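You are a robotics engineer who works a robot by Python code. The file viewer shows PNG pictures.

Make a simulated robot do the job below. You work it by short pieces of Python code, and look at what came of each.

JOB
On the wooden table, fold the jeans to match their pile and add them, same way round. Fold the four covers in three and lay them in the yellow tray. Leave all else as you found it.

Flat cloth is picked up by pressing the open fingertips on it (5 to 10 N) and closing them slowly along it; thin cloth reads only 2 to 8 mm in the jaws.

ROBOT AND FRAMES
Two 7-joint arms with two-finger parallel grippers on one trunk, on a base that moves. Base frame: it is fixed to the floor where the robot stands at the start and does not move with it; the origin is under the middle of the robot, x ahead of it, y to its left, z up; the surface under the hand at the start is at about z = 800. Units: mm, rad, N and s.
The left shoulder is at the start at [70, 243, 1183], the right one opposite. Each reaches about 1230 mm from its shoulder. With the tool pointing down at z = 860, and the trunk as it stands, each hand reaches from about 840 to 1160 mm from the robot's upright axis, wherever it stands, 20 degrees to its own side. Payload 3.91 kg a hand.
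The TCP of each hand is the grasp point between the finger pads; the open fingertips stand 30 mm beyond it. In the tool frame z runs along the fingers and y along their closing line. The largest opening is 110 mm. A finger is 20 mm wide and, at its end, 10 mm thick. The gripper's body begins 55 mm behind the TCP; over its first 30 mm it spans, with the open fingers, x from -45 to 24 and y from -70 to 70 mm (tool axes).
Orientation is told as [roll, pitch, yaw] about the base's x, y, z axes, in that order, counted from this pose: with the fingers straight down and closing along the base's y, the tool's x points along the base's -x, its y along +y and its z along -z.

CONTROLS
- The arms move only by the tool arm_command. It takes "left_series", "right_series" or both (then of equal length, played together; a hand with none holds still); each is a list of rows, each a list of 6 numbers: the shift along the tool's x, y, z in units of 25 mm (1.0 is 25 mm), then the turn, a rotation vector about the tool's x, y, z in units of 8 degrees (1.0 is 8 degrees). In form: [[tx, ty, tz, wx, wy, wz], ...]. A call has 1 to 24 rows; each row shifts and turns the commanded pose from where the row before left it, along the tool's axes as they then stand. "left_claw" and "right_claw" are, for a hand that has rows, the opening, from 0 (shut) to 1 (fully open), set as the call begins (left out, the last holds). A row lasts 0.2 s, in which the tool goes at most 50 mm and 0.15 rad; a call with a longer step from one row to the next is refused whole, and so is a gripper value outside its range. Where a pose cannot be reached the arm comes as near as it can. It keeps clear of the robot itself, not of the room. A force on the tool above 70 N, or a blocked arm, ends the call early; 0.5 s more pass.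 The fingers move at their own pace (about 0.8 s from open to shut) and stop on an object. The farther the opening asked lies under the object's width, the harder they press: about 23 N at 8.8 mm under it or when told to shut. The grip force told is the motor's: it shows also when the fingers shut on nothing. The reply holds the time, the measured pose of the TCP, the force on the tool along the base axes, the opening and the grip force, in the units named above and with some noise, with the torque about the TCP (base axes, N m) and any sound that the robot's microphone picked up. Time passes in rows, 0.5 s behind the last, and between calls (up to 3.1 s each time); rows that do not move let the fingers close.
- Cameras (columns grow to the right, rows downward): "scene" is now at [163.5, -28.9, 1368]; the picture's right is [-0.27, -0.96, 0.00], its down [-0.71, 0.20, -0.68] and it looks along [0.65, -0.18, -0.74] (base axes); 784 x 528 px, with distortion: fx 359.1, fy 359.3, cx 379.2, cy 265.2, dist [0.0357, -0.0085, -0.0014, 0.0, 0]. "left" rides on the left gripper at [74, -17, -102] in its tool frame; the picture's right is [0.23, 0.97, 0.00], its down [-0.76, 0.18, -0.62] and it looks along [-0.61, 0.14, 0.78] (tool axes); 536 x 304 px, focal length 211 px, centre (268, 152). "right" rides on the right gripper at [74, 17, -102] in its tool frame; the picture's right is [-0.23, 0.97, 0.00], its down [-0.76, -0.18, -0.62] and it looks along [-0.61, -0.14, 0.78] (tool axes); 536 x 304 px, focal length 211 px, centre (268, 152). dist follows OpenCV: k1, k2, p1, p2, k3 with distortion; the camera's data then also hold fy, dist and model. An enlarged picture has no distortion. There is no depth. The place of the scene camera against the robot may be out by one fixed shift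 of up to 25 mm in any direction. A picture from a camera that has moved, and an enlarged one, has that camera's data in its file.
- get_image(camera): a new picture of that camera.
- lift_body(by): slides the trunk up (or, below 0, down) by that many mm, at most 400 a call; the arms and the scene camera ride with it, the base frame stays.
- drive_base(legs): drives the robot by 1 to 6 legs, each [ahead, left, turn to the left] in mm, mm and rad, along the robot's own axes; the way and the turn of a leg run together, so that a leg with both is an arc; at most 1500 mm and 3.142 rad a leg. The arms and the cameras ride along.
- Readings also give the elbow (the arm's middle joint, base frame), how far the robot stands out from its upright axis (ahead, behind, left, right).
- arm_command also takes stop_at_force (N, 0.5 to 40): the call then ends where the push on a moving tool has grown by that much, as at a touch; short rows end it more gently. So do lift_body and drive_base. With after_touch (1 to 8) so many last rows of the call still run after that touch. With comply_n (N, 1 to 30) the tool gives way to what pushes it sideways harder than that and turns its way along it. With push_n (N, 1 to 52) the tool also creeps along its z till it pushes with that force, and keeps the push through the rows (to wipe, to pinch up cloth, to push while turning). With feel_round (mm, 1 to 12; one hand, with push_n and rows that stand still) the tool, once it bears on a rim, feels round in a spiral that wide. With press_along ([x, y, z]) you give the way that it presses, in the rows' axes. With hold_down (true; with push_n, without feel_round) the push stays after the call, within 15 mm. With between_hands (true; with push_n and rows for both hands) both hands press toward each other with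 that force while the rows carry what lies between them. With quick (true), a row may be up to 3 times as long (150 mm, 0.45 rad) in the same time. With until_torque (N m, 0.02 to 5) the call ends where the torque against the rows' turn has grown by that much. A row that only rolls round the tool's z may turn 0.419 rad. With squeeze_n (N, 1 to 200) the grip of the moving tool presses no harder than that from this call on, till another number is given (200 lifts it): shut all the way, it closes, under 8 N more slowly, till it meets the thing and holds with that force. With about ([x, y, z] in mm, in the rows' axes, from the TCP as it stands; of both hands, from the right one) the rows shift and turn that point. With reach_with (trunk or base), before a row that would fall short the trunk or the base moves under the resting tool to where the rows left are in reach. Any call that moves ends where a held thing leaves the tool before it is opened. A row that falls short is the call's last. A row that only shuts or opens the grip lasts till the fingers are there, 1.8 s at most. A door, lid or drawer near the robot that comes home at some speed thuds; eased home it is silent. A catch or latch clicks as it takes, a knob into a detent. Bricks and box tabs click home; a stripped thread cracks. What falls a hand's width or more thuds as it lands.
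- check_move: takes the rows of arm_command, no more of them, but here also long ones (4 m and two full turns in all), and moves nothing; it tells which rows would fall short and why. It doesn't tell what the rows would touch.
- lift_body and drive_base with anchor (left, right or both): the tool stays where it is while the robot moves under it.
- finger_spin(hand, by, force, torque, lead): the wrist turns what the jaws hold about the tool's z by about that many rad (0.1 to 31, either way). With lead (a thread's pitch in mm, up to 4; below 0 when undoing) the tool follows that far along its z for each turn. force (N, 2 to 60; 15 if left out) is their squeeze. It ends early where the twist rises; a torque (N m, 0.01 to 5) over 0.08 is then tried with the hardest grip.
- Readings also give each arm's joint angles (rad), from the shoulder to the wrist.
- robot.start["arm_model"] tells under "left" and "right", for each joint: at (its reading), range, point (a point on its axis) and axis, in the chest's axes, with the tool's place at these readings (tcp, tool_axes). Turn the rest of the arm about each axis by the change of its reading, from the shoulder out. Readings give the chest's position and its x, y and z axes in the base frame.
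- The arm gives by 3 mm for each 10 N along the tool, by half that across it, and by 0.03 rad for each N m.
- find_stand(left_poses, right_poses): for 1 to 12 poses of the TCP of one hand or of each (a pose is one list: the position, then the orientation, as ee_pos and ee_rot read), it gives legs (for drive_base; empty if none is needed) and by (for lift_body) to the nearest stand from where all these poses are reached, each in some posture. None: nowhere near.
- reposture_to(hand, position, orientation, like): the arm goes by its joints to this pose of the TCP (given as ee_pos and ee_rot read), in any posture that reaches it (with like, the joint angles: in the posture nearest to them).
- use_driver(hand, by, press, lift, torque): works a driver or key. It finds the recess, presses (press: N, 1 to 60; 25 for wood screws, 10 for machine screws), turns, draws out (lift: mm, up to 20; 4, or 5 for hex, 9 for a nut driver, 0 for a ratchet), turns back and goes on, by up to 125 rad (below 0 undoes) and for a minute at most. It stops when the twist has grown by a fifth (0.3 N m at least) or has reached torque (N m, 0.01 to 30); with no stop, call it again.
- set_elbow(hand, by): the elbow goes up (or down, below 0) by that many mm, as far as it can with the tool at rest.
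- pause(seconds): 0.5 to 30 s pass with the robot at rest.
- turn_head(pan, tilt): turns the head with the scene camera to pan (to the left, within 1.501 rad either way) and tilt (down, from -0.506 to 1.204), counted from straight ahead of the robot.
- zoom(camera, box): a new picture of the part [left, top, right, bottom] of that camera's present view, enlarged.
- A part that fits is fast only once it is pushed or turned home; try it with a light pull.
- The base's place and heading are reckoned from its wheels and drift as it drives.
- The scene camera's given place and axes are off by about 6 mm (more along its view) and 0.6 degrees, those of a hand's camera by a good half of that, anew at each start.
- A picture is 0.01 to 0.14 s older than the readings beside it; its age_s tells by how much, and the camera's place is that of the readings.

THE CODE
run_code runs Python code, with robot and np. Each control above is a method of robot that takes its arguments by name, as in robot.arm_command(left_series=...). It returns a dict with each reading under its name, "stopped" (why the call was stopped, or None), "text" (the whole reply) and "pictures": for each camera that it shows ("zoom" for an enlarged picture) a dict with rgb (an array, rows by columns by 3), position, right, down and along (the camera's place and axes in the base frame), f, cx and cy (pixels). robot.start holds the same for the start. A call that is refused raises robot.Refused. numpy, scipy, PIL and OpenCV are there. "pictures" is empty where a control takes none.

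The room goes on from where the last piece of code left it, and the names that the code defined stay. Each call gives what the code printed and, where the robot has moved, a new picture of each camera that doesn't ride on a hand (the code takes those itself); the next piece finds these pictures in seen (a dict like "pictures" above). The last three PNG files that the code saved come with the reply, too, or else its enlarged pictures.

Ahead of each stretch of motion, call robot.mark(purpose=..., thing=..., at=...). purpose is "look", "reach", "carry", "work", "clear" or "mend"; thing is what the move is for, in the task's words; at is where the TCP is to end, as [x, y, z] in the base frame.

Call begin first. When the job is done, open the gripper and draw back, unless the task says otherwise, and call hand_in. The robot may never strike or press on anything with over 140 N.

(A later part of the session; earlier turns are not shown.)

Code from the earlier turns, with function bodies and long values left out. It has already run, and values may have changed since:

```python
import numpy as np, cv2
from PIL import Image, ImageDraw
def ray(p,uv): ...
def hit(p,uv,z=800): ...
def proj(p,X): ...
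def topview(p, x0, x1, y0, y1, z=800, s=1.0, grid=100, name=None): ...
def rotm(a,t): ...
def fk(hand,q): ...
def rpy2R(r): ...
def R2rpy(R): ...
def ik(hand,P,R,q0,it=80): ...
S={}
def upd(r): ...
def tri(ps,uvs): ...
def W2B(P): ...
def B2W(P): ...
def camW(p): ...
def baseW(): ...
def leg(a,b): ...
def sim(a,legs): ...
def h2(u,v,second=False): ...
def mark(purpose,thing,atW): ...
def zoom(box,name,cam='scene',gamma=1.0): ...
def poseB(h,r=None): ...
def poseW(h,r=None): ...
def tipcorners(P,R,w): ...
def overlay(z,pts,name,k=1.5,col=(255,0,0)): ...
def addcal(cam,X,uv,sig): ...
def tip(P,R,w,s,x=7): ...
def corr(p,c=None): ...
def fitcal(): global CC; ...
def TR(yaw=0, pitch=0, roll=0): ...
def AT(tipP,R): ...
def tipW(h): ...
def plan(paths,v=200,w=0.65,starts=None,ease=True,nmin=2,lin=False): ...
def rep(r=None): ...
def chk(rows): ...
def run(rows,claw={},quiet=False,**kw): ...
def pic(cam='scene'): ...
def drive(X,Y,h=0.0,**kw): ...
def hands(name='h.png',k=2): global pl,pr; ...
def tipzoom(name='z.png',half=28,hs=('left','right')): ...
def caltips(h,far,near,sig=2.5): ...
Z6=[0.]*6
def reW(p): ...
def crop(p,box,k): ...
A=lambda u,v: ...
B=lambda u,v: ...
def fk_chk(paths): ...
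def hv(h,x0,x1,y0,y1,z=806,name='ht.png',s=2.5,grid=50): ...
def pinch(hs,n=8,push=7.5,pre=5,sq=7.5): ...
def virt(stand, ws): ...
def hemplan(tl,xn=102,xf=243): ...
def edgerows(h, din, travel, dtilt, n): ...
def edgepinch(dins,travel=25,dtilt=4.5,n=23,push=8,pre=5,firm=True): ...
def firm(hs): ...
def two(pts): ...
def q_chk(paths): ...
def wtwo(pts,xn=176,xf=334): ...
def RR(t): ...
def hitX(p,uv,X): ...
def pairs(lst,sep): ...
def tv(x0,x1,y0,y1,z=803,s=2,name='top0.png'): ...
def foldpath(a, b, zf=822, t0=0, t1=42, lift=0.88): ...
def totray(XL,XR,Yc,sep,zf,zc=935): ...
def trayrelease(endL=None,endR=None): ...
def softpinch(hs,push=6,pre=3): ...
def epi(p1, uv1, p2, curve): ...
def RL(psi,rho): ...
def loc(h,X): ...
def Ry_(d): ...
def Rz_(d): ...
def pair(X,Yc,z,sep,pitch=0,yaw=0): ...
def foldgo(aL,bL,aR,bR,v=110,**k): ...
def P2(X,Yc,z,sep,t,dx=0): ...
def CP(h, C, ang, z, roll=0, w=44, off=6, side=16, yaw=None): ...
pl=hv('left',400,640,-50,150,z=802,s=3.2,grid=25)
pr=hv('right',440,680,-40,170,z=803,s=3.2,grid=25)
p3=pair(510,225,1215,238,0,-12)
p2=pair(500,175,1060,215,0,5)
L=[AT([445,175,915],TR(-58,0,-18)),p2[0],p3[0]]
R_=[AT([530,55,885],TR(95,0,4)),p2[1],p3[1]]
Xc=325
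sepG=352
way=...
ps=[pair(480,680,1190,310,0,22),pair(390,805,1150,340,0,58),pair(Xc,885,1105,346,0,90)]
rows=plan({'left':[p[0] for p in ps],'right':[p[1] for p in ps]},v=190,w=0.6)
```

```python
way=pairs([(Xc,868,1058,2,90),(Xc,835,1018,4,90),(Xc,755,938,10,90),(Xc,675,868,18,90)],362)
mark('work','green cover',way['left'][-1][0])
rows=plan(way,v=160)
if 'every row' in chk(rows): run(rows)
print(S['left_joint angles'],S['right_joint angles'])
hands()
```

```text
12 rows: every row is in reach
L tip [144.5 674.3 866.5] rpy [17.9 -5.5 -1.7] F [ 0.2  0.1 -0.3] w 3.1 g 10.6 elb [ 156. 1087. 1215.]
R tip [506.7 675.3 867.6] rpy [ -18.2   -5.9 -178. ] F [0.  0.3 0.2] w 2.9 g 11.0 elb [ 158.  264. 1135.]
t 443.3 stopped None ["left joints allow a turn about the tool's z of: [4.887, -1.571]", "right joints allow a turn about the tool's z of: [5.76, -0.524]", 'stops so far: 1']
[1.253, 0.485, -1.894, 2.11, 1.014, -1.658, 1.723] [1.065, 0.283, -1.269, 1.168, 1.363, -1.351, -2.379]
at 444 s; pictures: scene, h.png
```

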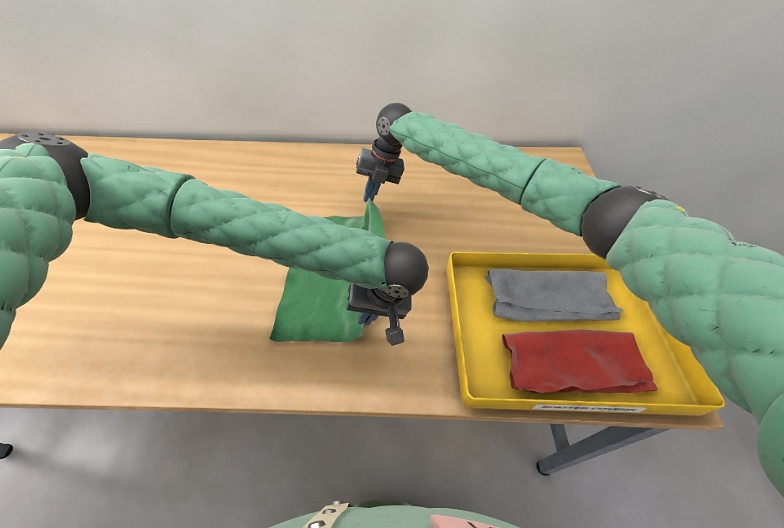

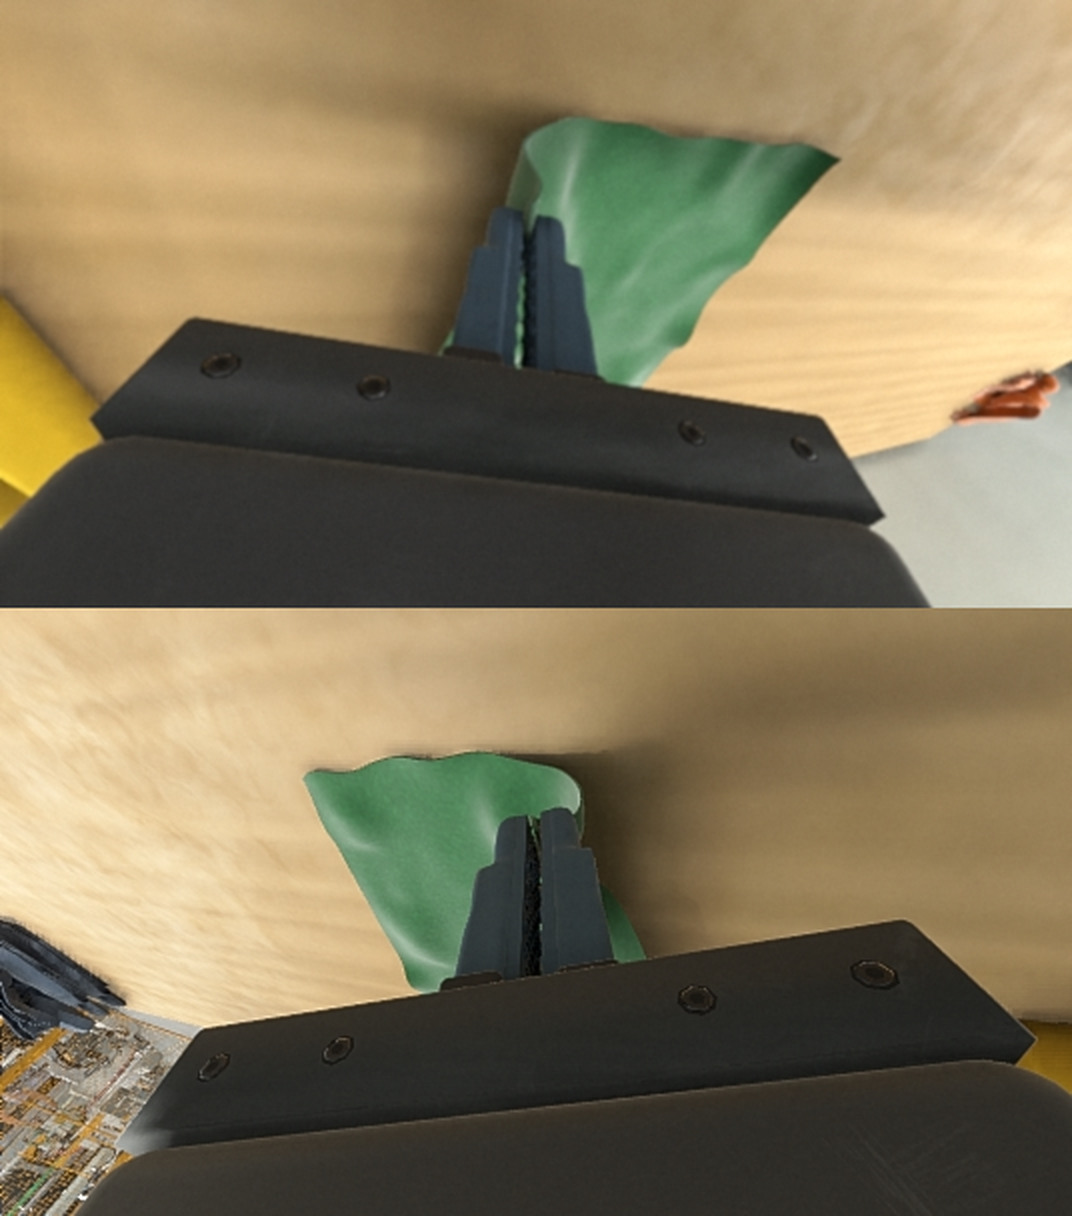

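```python
print(hit(pl,[[419,79]],803).round(),hit(pr,[[152,84]],803).round())
way=pairs([(Xc,640,840,24,90),(Xc,610,817,30,90)],363)
mark('work','green cover',way['left'][-1][0])
rows=plan(way,v=110)
if 'every row' in chk(rows): run(rows)
zz=tv(80,580,520,920,s=1.8)
hands()
```

```text
[[128. 886. 803.]] [[510. 840. 803.]]
6 rows: every row is in reach
L tip [143.1 610.  816.8] rpy [30.5 -5.  -3.2] F [ 0.4 -0.  -0.1] w 3.1 g 11.0 elb [ 187.  963. 1190.]
R tip [506.5 609.1 816.4] rpy [ -30.4   -5.4 -177. ] F [-0.2  0.6  0.3] w 2.9 g 11.2 elb [ 115.  215. 1091.]
t 445.7 stopped None ["left joints allow a turn about the tool's z of: [4.887, -1.396]", "right joints allow a turn about the tool's z of: [5.585, -0.349]", 'stops so far: 1']
at 446 s; pictures: scene, top0.png, h.png
```

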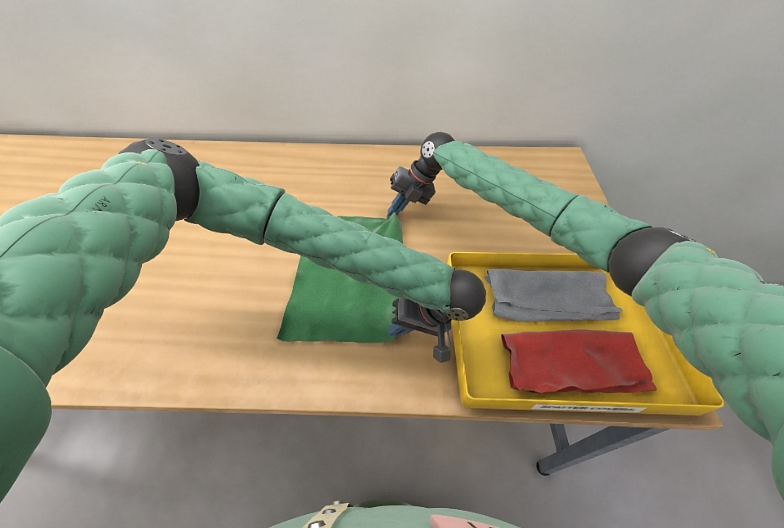

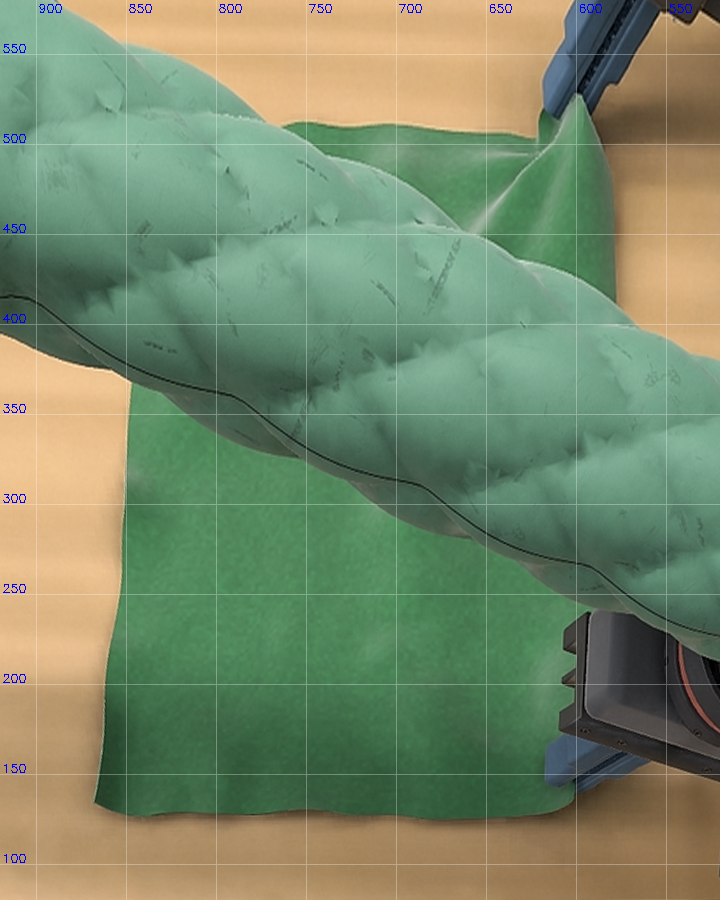

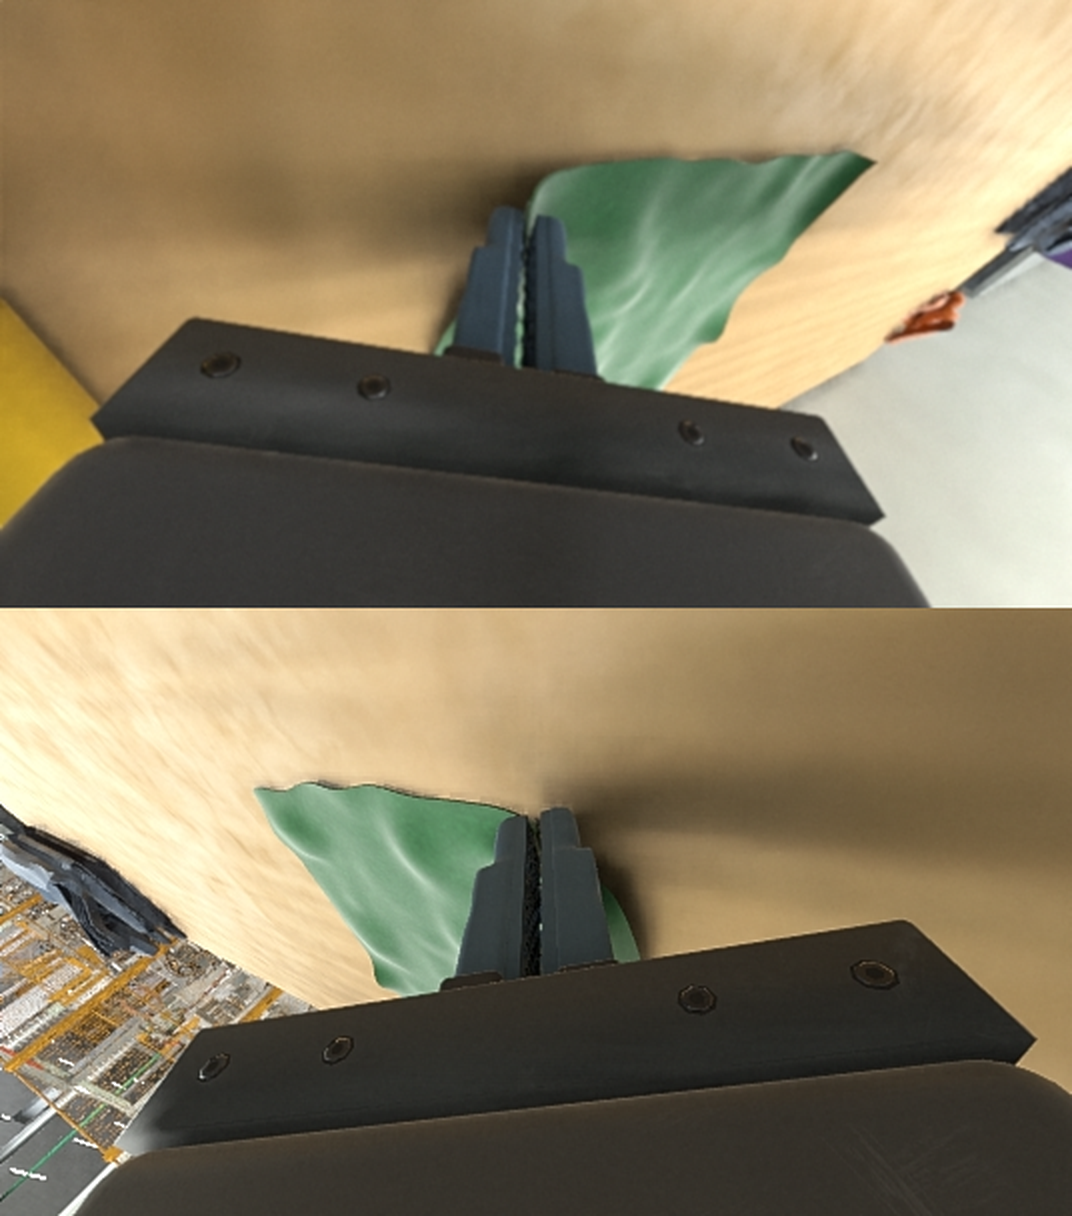

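```python
l=tipW('left'); r_=tipW('right'); Rl=poseW('left')[1]; Rr=poseW('right')[1]
mark('clear','green cover',l+[0,-30,60])
run({'left':[Z6],'right':[Z6]},claw={'left':.24,'right':.24},quiet=True)
L=[AT(l+[0,-24,20],Rl),AT(l+[0,-25,62],TR(-5,3,20)),AT([143,740,885],TR(-48,0,6)),AT([142,845,852],TR(-90))]
R_=[AT(r_+[0,-24,20],Rr),AT(r_+[-15,-30,62],TR(172,-3,20)),AT([330,570,890],TR(132,0,8)),AT([142,598,852],TR(90))]
rows=plan({'left':L,'right':R_},v=190,w=0.7)
if 'every row' in chk(rows):
    run({h:rows[h][:3] for h in rows},quiet=True)
    mark('reach','green cover',L[-1][0])
    run({h:rows[h][3:] for h in rows},claw={'left':.38,'right':.38})
zz=tv(80,580,520,920,s=1.8)
hands()
a=topview(pl,90,260,780,920,z=803,s=4,grid=25); b=topview(pr,90,260,540,680,z=803,s=4,grid=25)
Image.fromarray(np.hstack([a,b])).save('ht.png')
```

```text
15 rows: every row is in reach
L tip [141.2 844.5 851.5] rpy [  0.1  -0.2 -89.8] F [-0.2 -0.   0.1] w 42.1 g 0.0 elb [  44. 1271. 1321.]
R tip [142.1 599.3 851.3] rpy [-0.2  0.1 90. ] F [-0.3  0.3  0.2] w 41.9 g 0.0 elb [  10.  115. 1034.]
t 452.5 stopped None ["left joints allow a turn about the tool's z of: [2.967, -3.316]", "right joints allow a turn about the tool's z of: [3.491, -3.316]", 'stops so far: 1']
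at 452 s; pictures: scene, top0.png, h.png, ht.png
```

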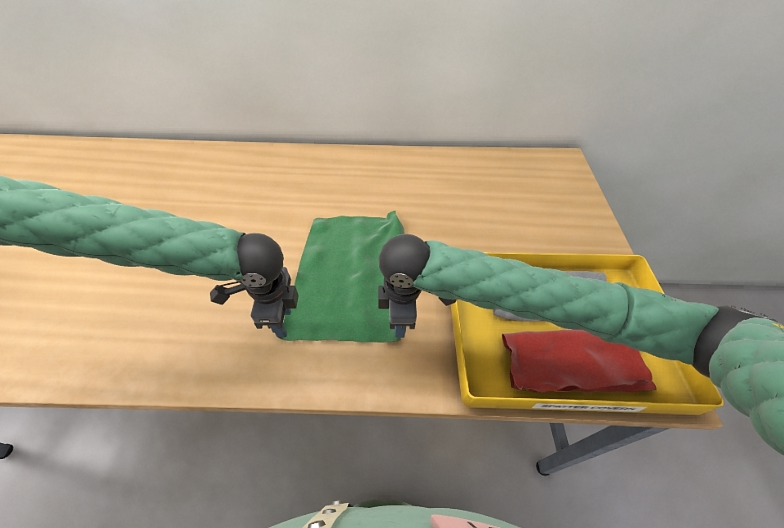

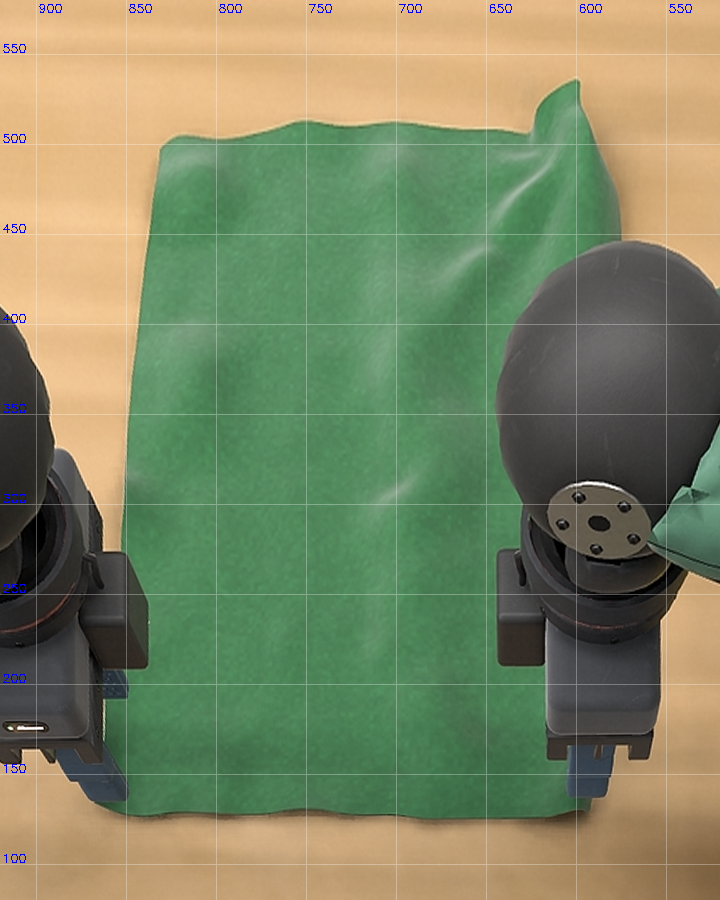

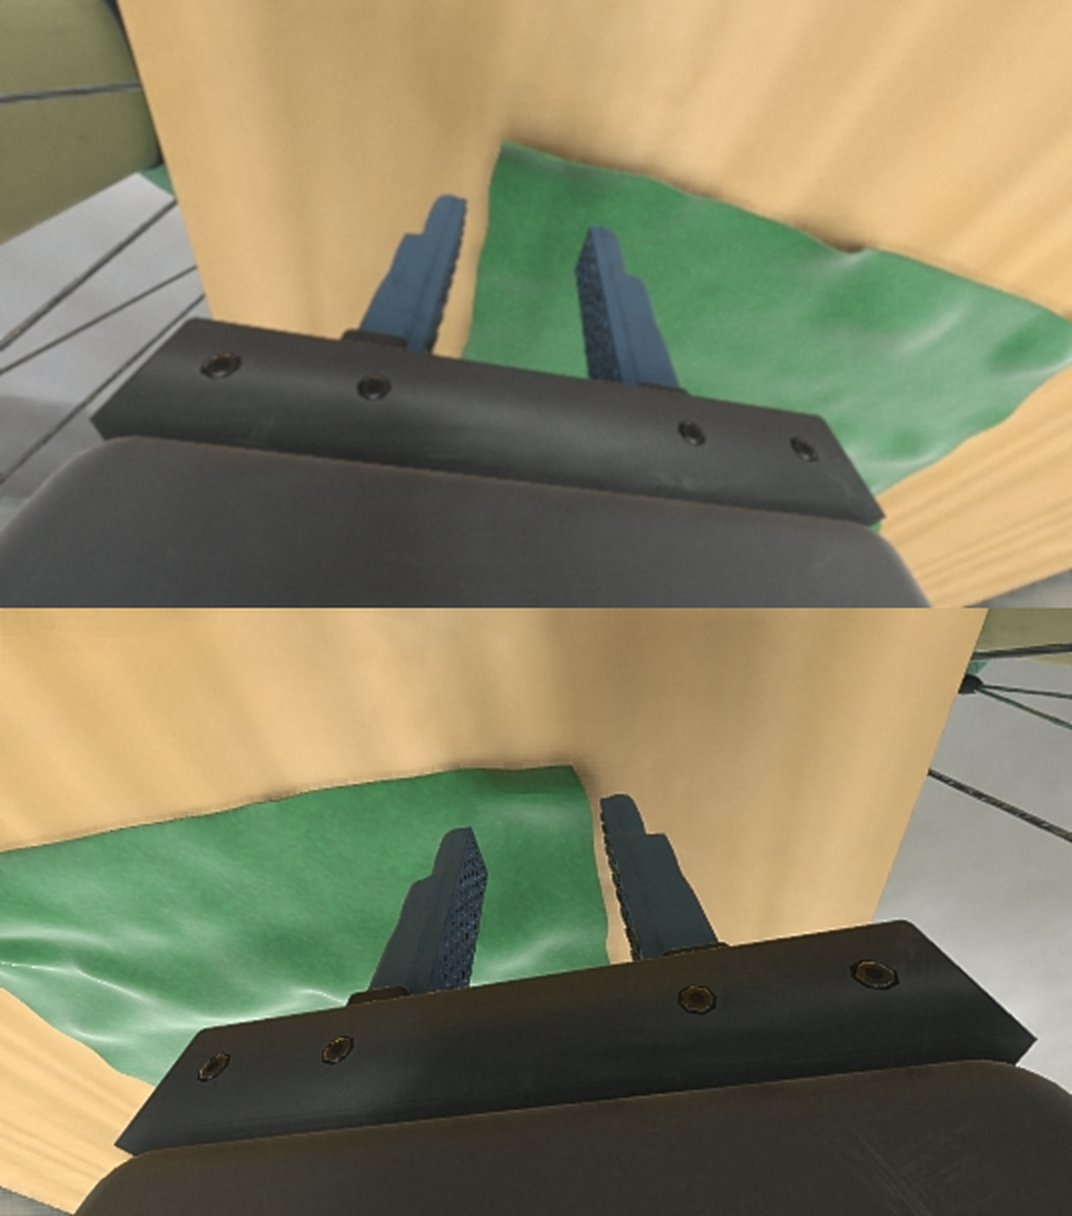

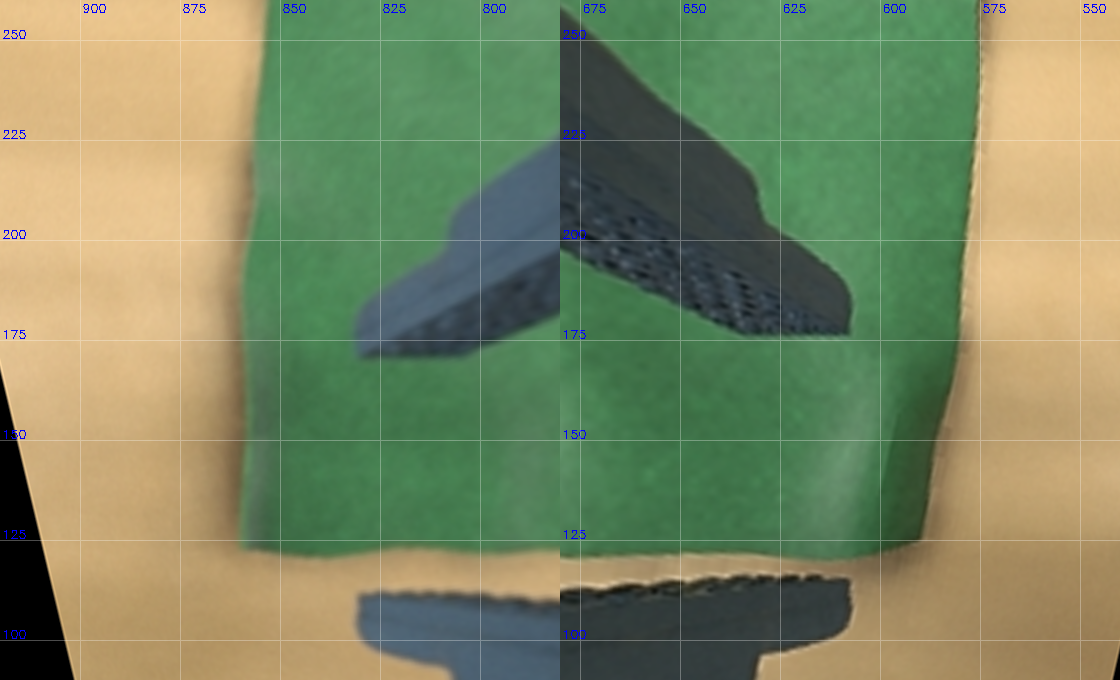

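```python
gl=AT([134,846,805],TR(-90)); gr=AT([134,604,805],TR(90))
mark('reach','green cover',gl[0])
r=upd(robot.set_elbow(hand='right',by=130))
rows=plan({'left':[AT([134,846,828],TR(-90)),gl],'right':[AT([134,604,828],TR(90)),gr]},v=90)
run(rows)
edgepinch({'left':[1,0,0],'right':[1,0,0]},travel=17,dtilt=0,n=17,push=7,pre=3,firm=False)
run({'left':[Z6],'right':[Z6]},claw={'left':0,'right':0},squeeze_n=12)
hands()
```

```text
L tip [134.2 846.5 805.6] rpy [  0.1   0.3 -90.3] F [-0.2  0.1  0.5] w 42.1 g 0.0 elb [  49. 1263. 1294.]
R tip [133.3 604.  804.6] rpy [-0.2  0.1 90. ] F [-0.   0.5  0. ] w 41.9 g 0.1 elb [  91.  114. 1133.]
t 455.2 stopped None ["left joints allow a turn about the tool's z of: [2.967, -3.316]", "right joints allow a turn about the tool's z of: [4.014, -3.316]", 'stops so far: 1']
pressed [(array([133.9, 845.9, 801.5]), [1.5, -0.5, 7.7], [-0.24, -0.01, 0.03]), (array([133.5, 603.8, 801.4]), [0.1, 0.9, 8.5], [-0.11, 0.16, -0.01])]
soft 460.1 [(array([150.1, 845.7, 801.7]), 2.7, 7.3), (array([149.9, 604. , 801.6]), 10.8, 8.5)]
L tip [150.7 845.5 801.7] rpy [  0.3   0.  -90. ] F [-2.4  0.5  7.4] w 2.5 g 10.9 elb [  53. 1259. 1292.]
R tip [150.4 603.9 801.5] rpy [-0.1  0.4 89.9] F [-2.7  0.4  9. ] w 10.5 g 11.5 elb [  93.  118. 1134.]
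t 460.6 stopped None ['left_mean force: [0.48, 2.09, 7.21]', 'right_mean force: [0.91, 2.32, 8.72]', "left joints allow a turn about the tool's z of: [2.967, -3.316]", "right joints allow a turn about the tool's z of: [4.189, -3.316]", 'stops so far: 1']
at 461 s; pictures: scene, h.png
```

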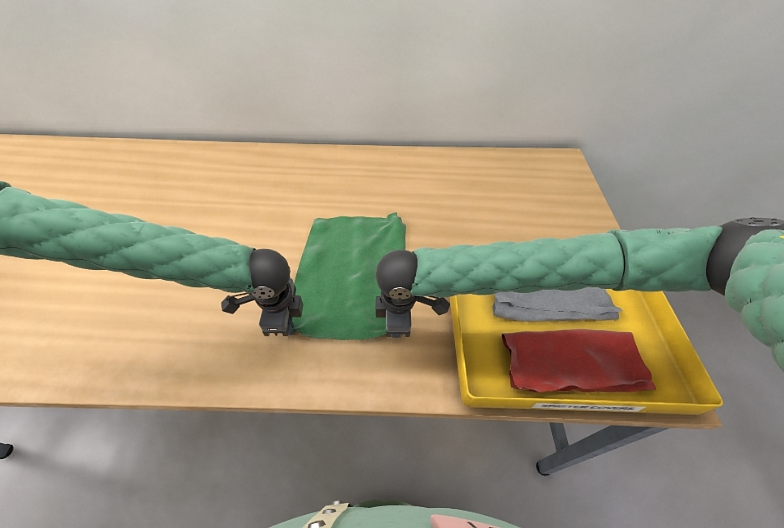

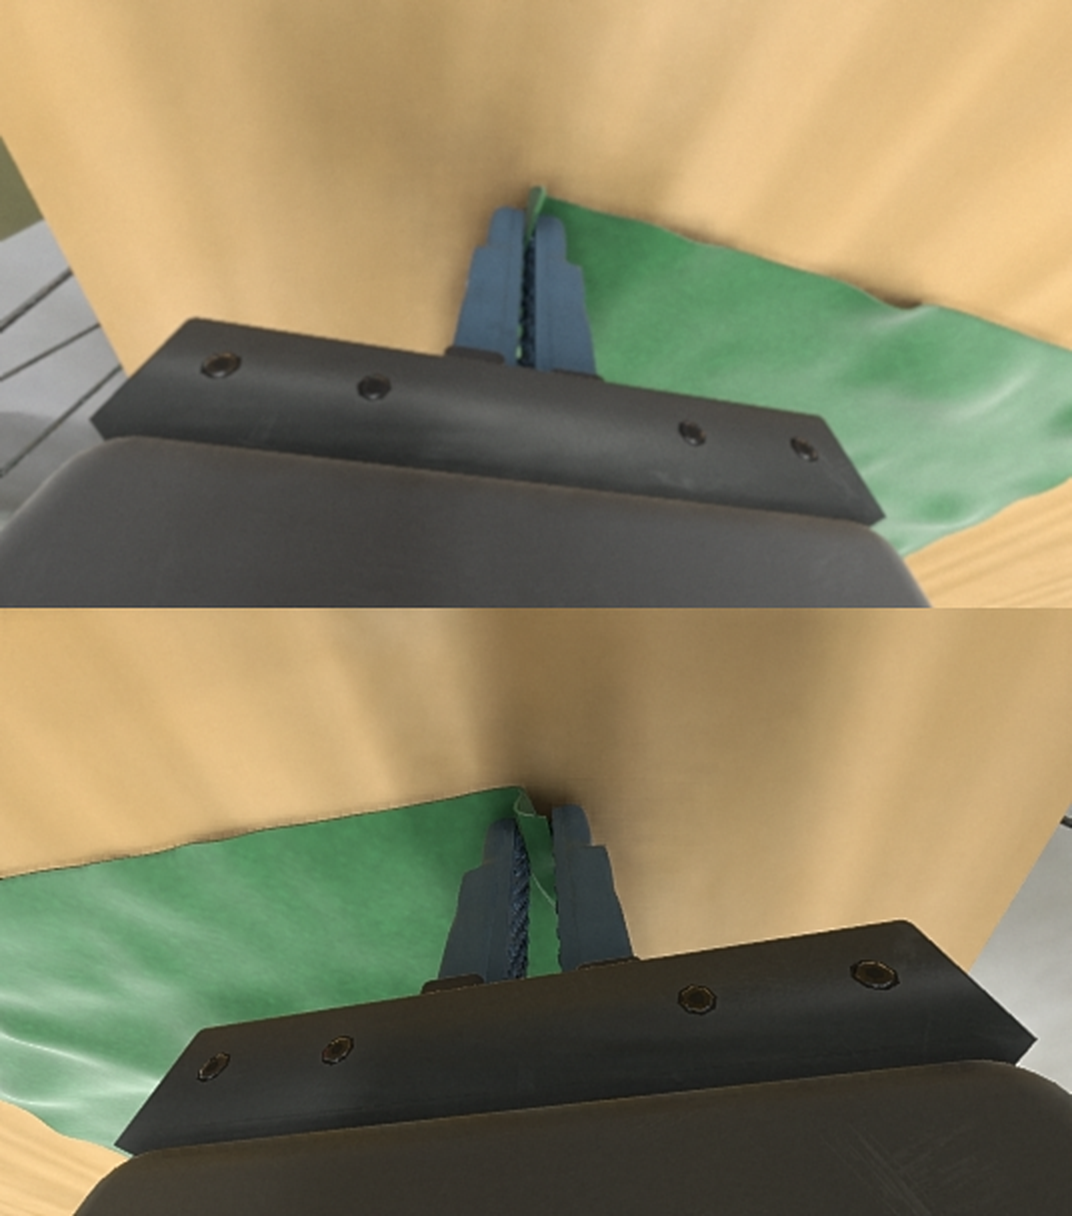

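```python
YAW={'left':-90,'right':90}
mark('work','green cover',AT([327,831,819],TR(-90,-32))[0])
foldgo(tipW('left')[:2],(327,831),tipW('right')[:2],(325,589),zf=819,t1=-32,lift=.85)
zz=tv(150,580,520,920,s=2)
a=topview(pic('left'),200,560,520,920,z=803,s=1.8,grid=50); b=topview(pic('right'),200,560,520,920,z=803,s=1.8,grid=50)
Image.fromarray(np.hstack([a,b])).save('ht.png')
```

```text
13 rows: every row is in reach
L tip [327.3 830.3 816.7] rpy [-32.2   0.  -90.1] F [-0.5  0.1  0.1] w 2.4 g 11.2 elb [ 146. 1141. 1280.]
R tip [326.3 588.7 815.3] rpy [32.  -0.3 89.8] F [-0.3  0.6  0.1] w 10.7 g 11.9 elb [ 146.  200. 1150.]
t 464.3 stopped None ["left joints allow a turn about the tool's z of: [2.094, -4.014]", "right joints allow a turn about the tool's z of: [3.665, -2.269]", 'stops so far: 1']
at 464 s; pictures: scene, top0.png, ht.png
```

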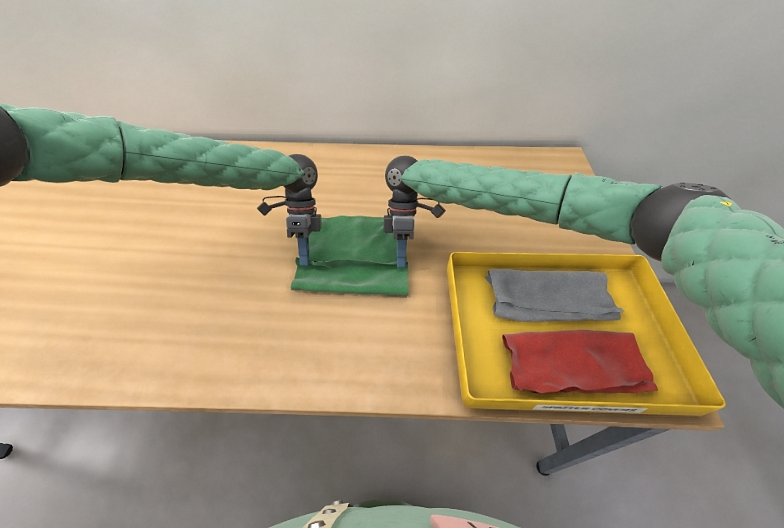

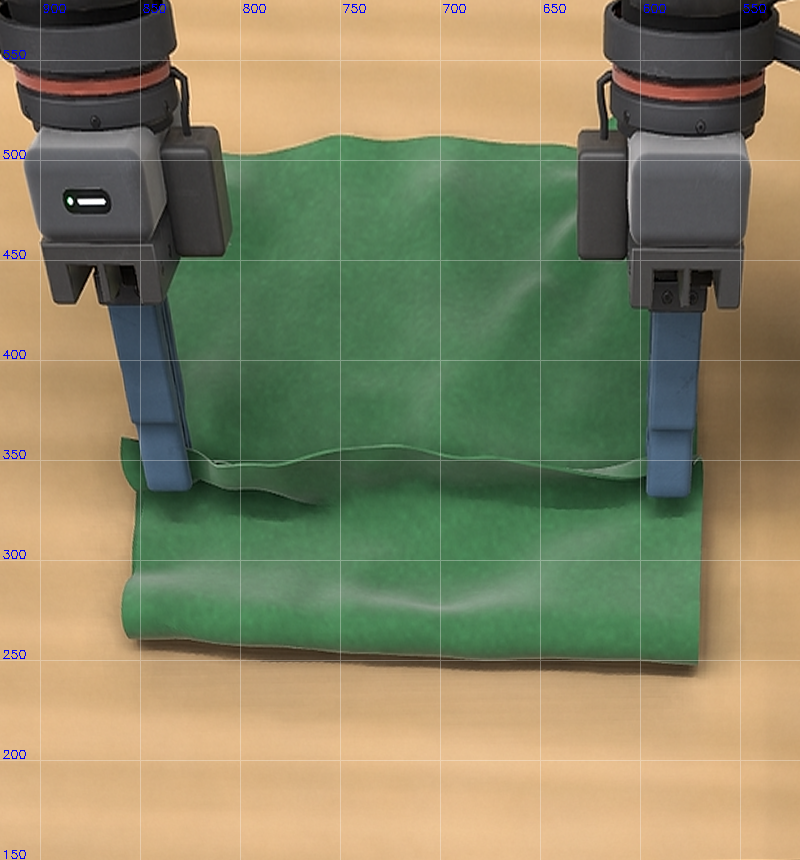

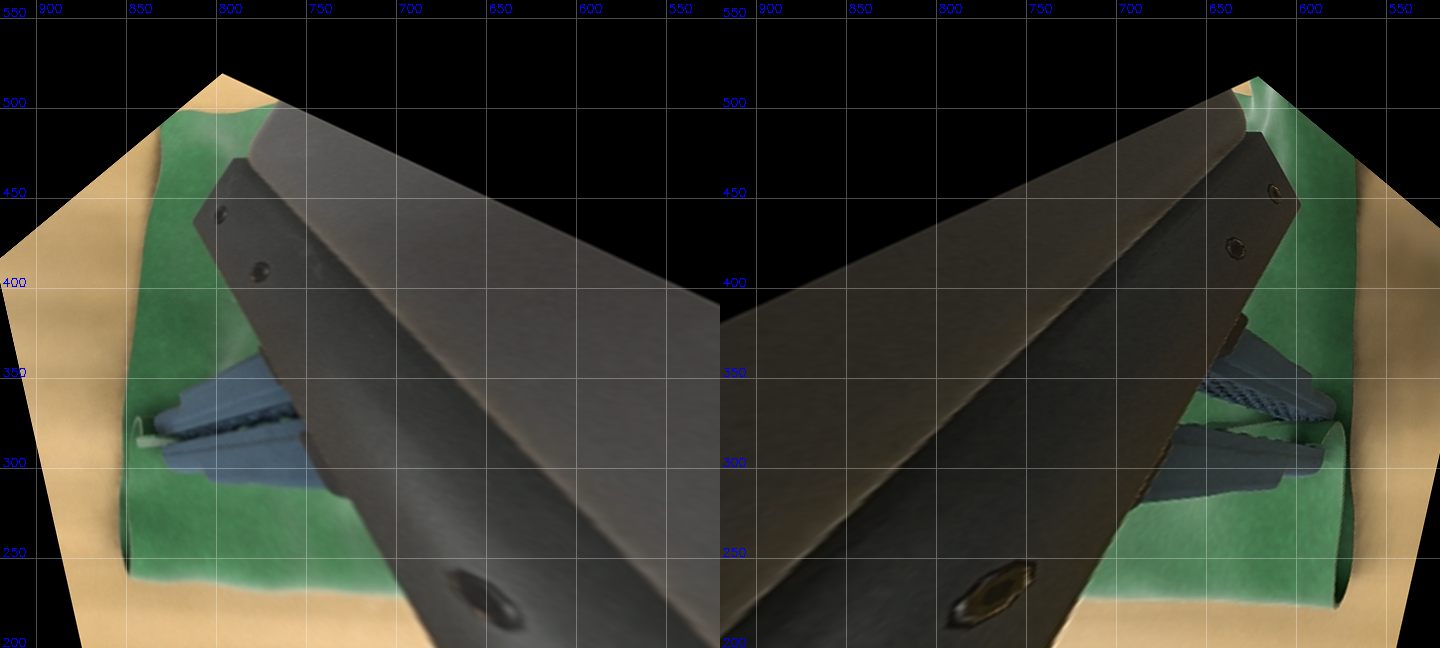

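```python
mark('work','green cover',AT([337,830,818],TR(-90,-36))[0])
run(plan({'left':[AT([337,830,818],TR(-90,-36))],'right':[AT([342,587,818],TR(90,-36))]},v=60),quiet=True)
mark('clear','green cover',[420,830,900])
run({'left':[Z6],'right':[Z6]},claw={'left':.24,'right':.27},quiet=True)
l=tipW('left'); r_=tipW('right')
L=[AT(l+[28,0,20],TR(-90,-34)),AT([420,824,870],TR(-90,-14)),AT([484,817,858],TR(-90))]
R_=[AT(r_+[28,0,20],TR(90,-34)),AT([420,586,874],TR(90,-14)),AT([484,590,866],TR(90))]
mark('reach','green cover',L[-1][0])
rows=plan({'left':L,'right':R_},v=150)
if 'every row' in chk(rows): run(rows,claw={'left':.4,'right':.4})
zz=tv(180,580,520,920,s=2)
hands()
a=topview(pl,300,560,720,880,z=803,s=3,grid=25); b=topview(pr,300,560,540,700,z=803,s=3,grid=25)
Image.fromarray(np.hstack([a,b])).save('ht.png')
```

```text
7 rows: every row is in reach
L tip [484.7 816.5 859.5] rpy [ -0.1  -0.2 -90.1] F [-0.1  0.1  0.1] w 44.4 g 0.2 elb [ 161. 1129. 1326.]
R tip [484.2 590.4 866.9] rpy [ 0.   0.3 90.1] F [-0.   0.2  0.2] w 43.6 g 0.2 elb [ 173.  205. 1212.]
t 468.5 stopped None ["left joints allow a turn about the tool's z of: [2.269, -3.665]", "right joints allow a turn about the tool's z of: [4.363, -2.269]", 'stops so far: 1']
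at 468 s; pictures: scene, top0.png, h.png, ht.png
```

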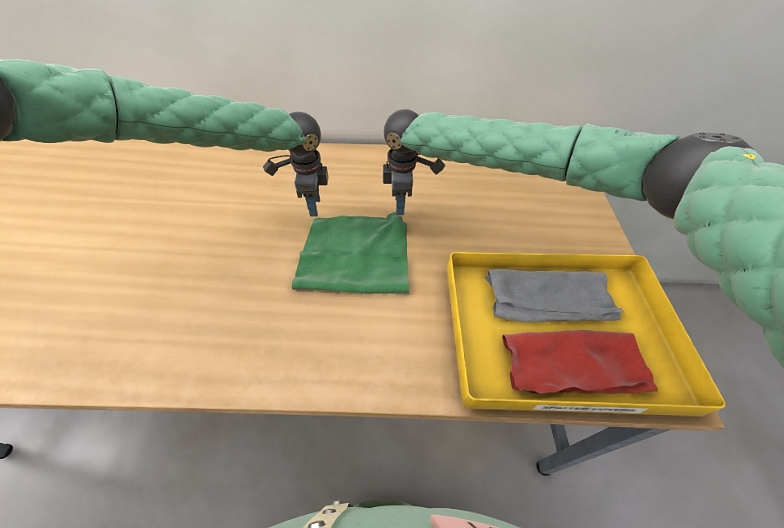

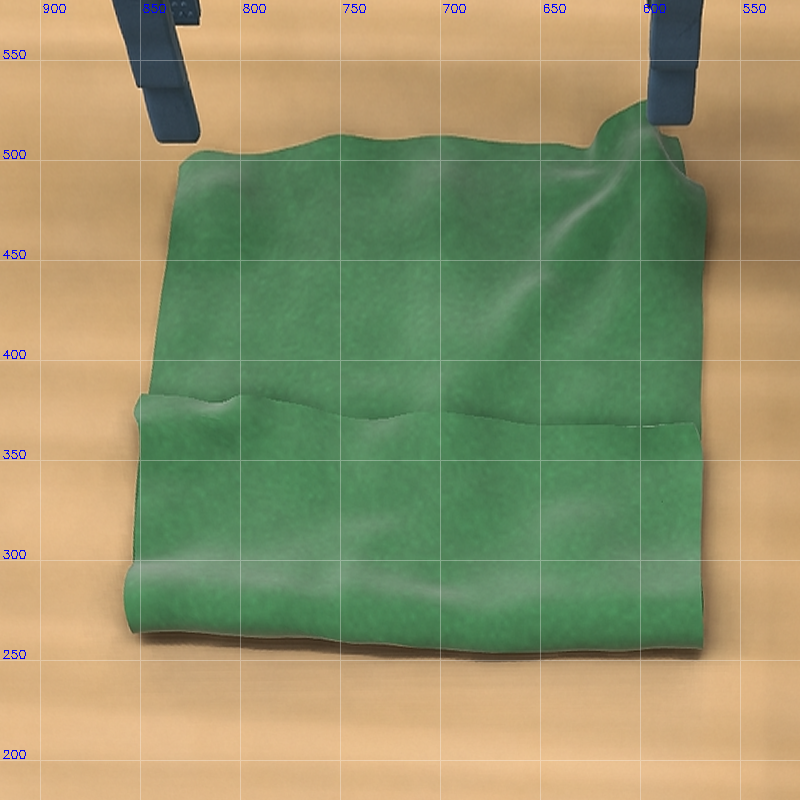

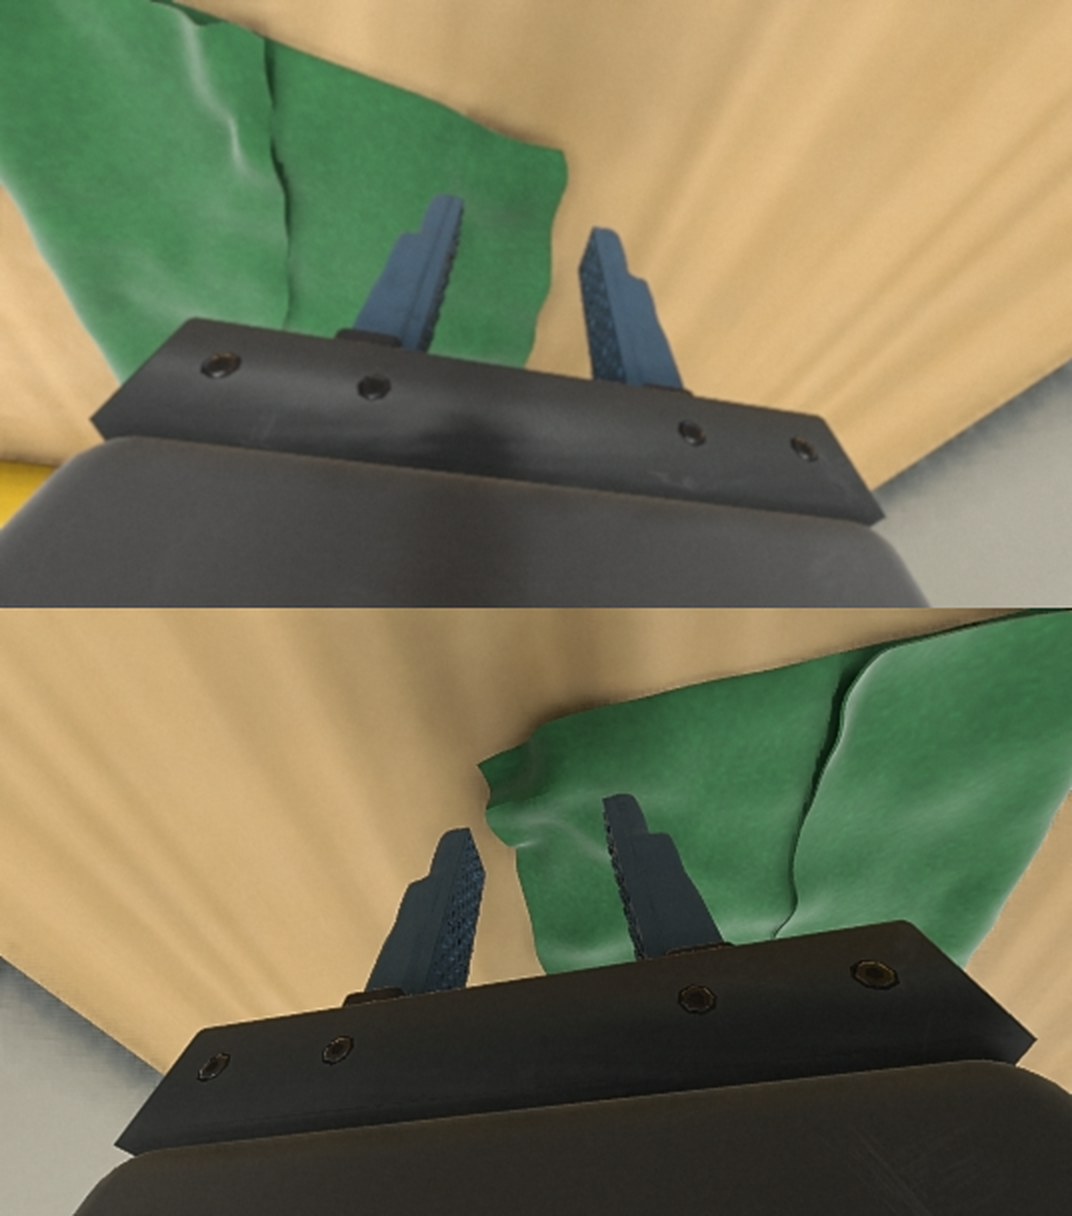

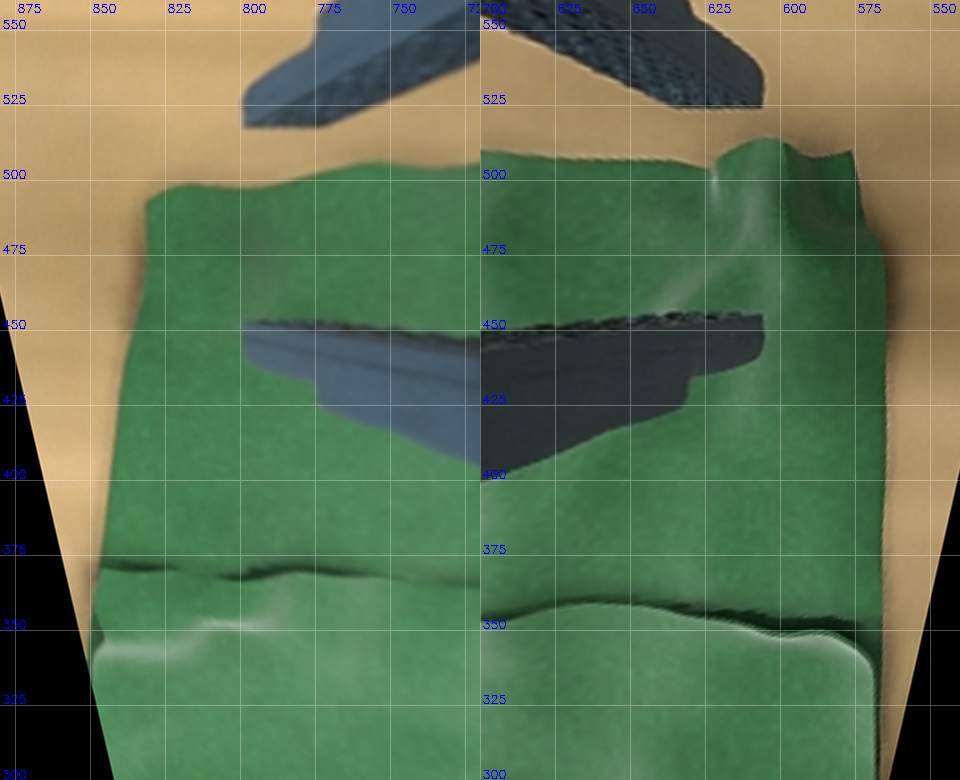

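```python
gl=AT([484,814,805],TR(-90)); gr=AT([497,587,805],TR(90))
mark('reach','green cover',gl[0])
rows=plan({'left':[AT([484,814,830],TR(-90)),gl],'right':[AT([497,587,834],TR(90)),gr]},v=90)
run(rows,quiet=True)
edgepinch({'left':[-1,0,0],'right':[-1,0,0]},travel=18,dtilt=0,n=18,push=7,pre=3,firm=False)
run({'left':[Z6],'right':[Z6]},claw={'left':0,'right':0},squeeze_n=12)
hands()
zz=tv(180,580,520,920,s=2,z=808)
```

```text
pressed [(array([483.7, 814.3, 802. ]), [1.4, -1.2, 7.7], [0.19, -0.11, -0.06]), (array([497.3, 587. , 801.8]), [0.6, -0.1, 6.8], [0.21, 0.02, 0.01])]
soft 477.2 [(array([466.8, 813.9, 802. ]), 11.1, 7.0), (array([480.5, 587. , 801.7]), 3.8, 8.0)]
L tip [466.  813.7 802. ] rpy [  0.2   0.2 -90.2] F [1.6 0.5 6.2] w 10.7 g 12.0 elb [ 158. 1123. 1288.]
R tip [480.2 586.9 801.8] rpy [-0.3 -0.2 89.8] F [ 1.5 -0.2  5.9] w 3.4 g 11.8 elb [ 162.  216. 1174.]
t 478.1 stopped None ['left_mean force: [-0.36, -1.73, 6.45]', 'right_mean force: [-0.04, -1.72, 6.45]', "left joints allow a turn about the tool's z of: [2.269, -3.665]", "right joints allow a turn about the tool's z of: [4.363, -2.269]", 'stops so far: 1']
at 478 s; pictures: scene, h.png, top0.png
```

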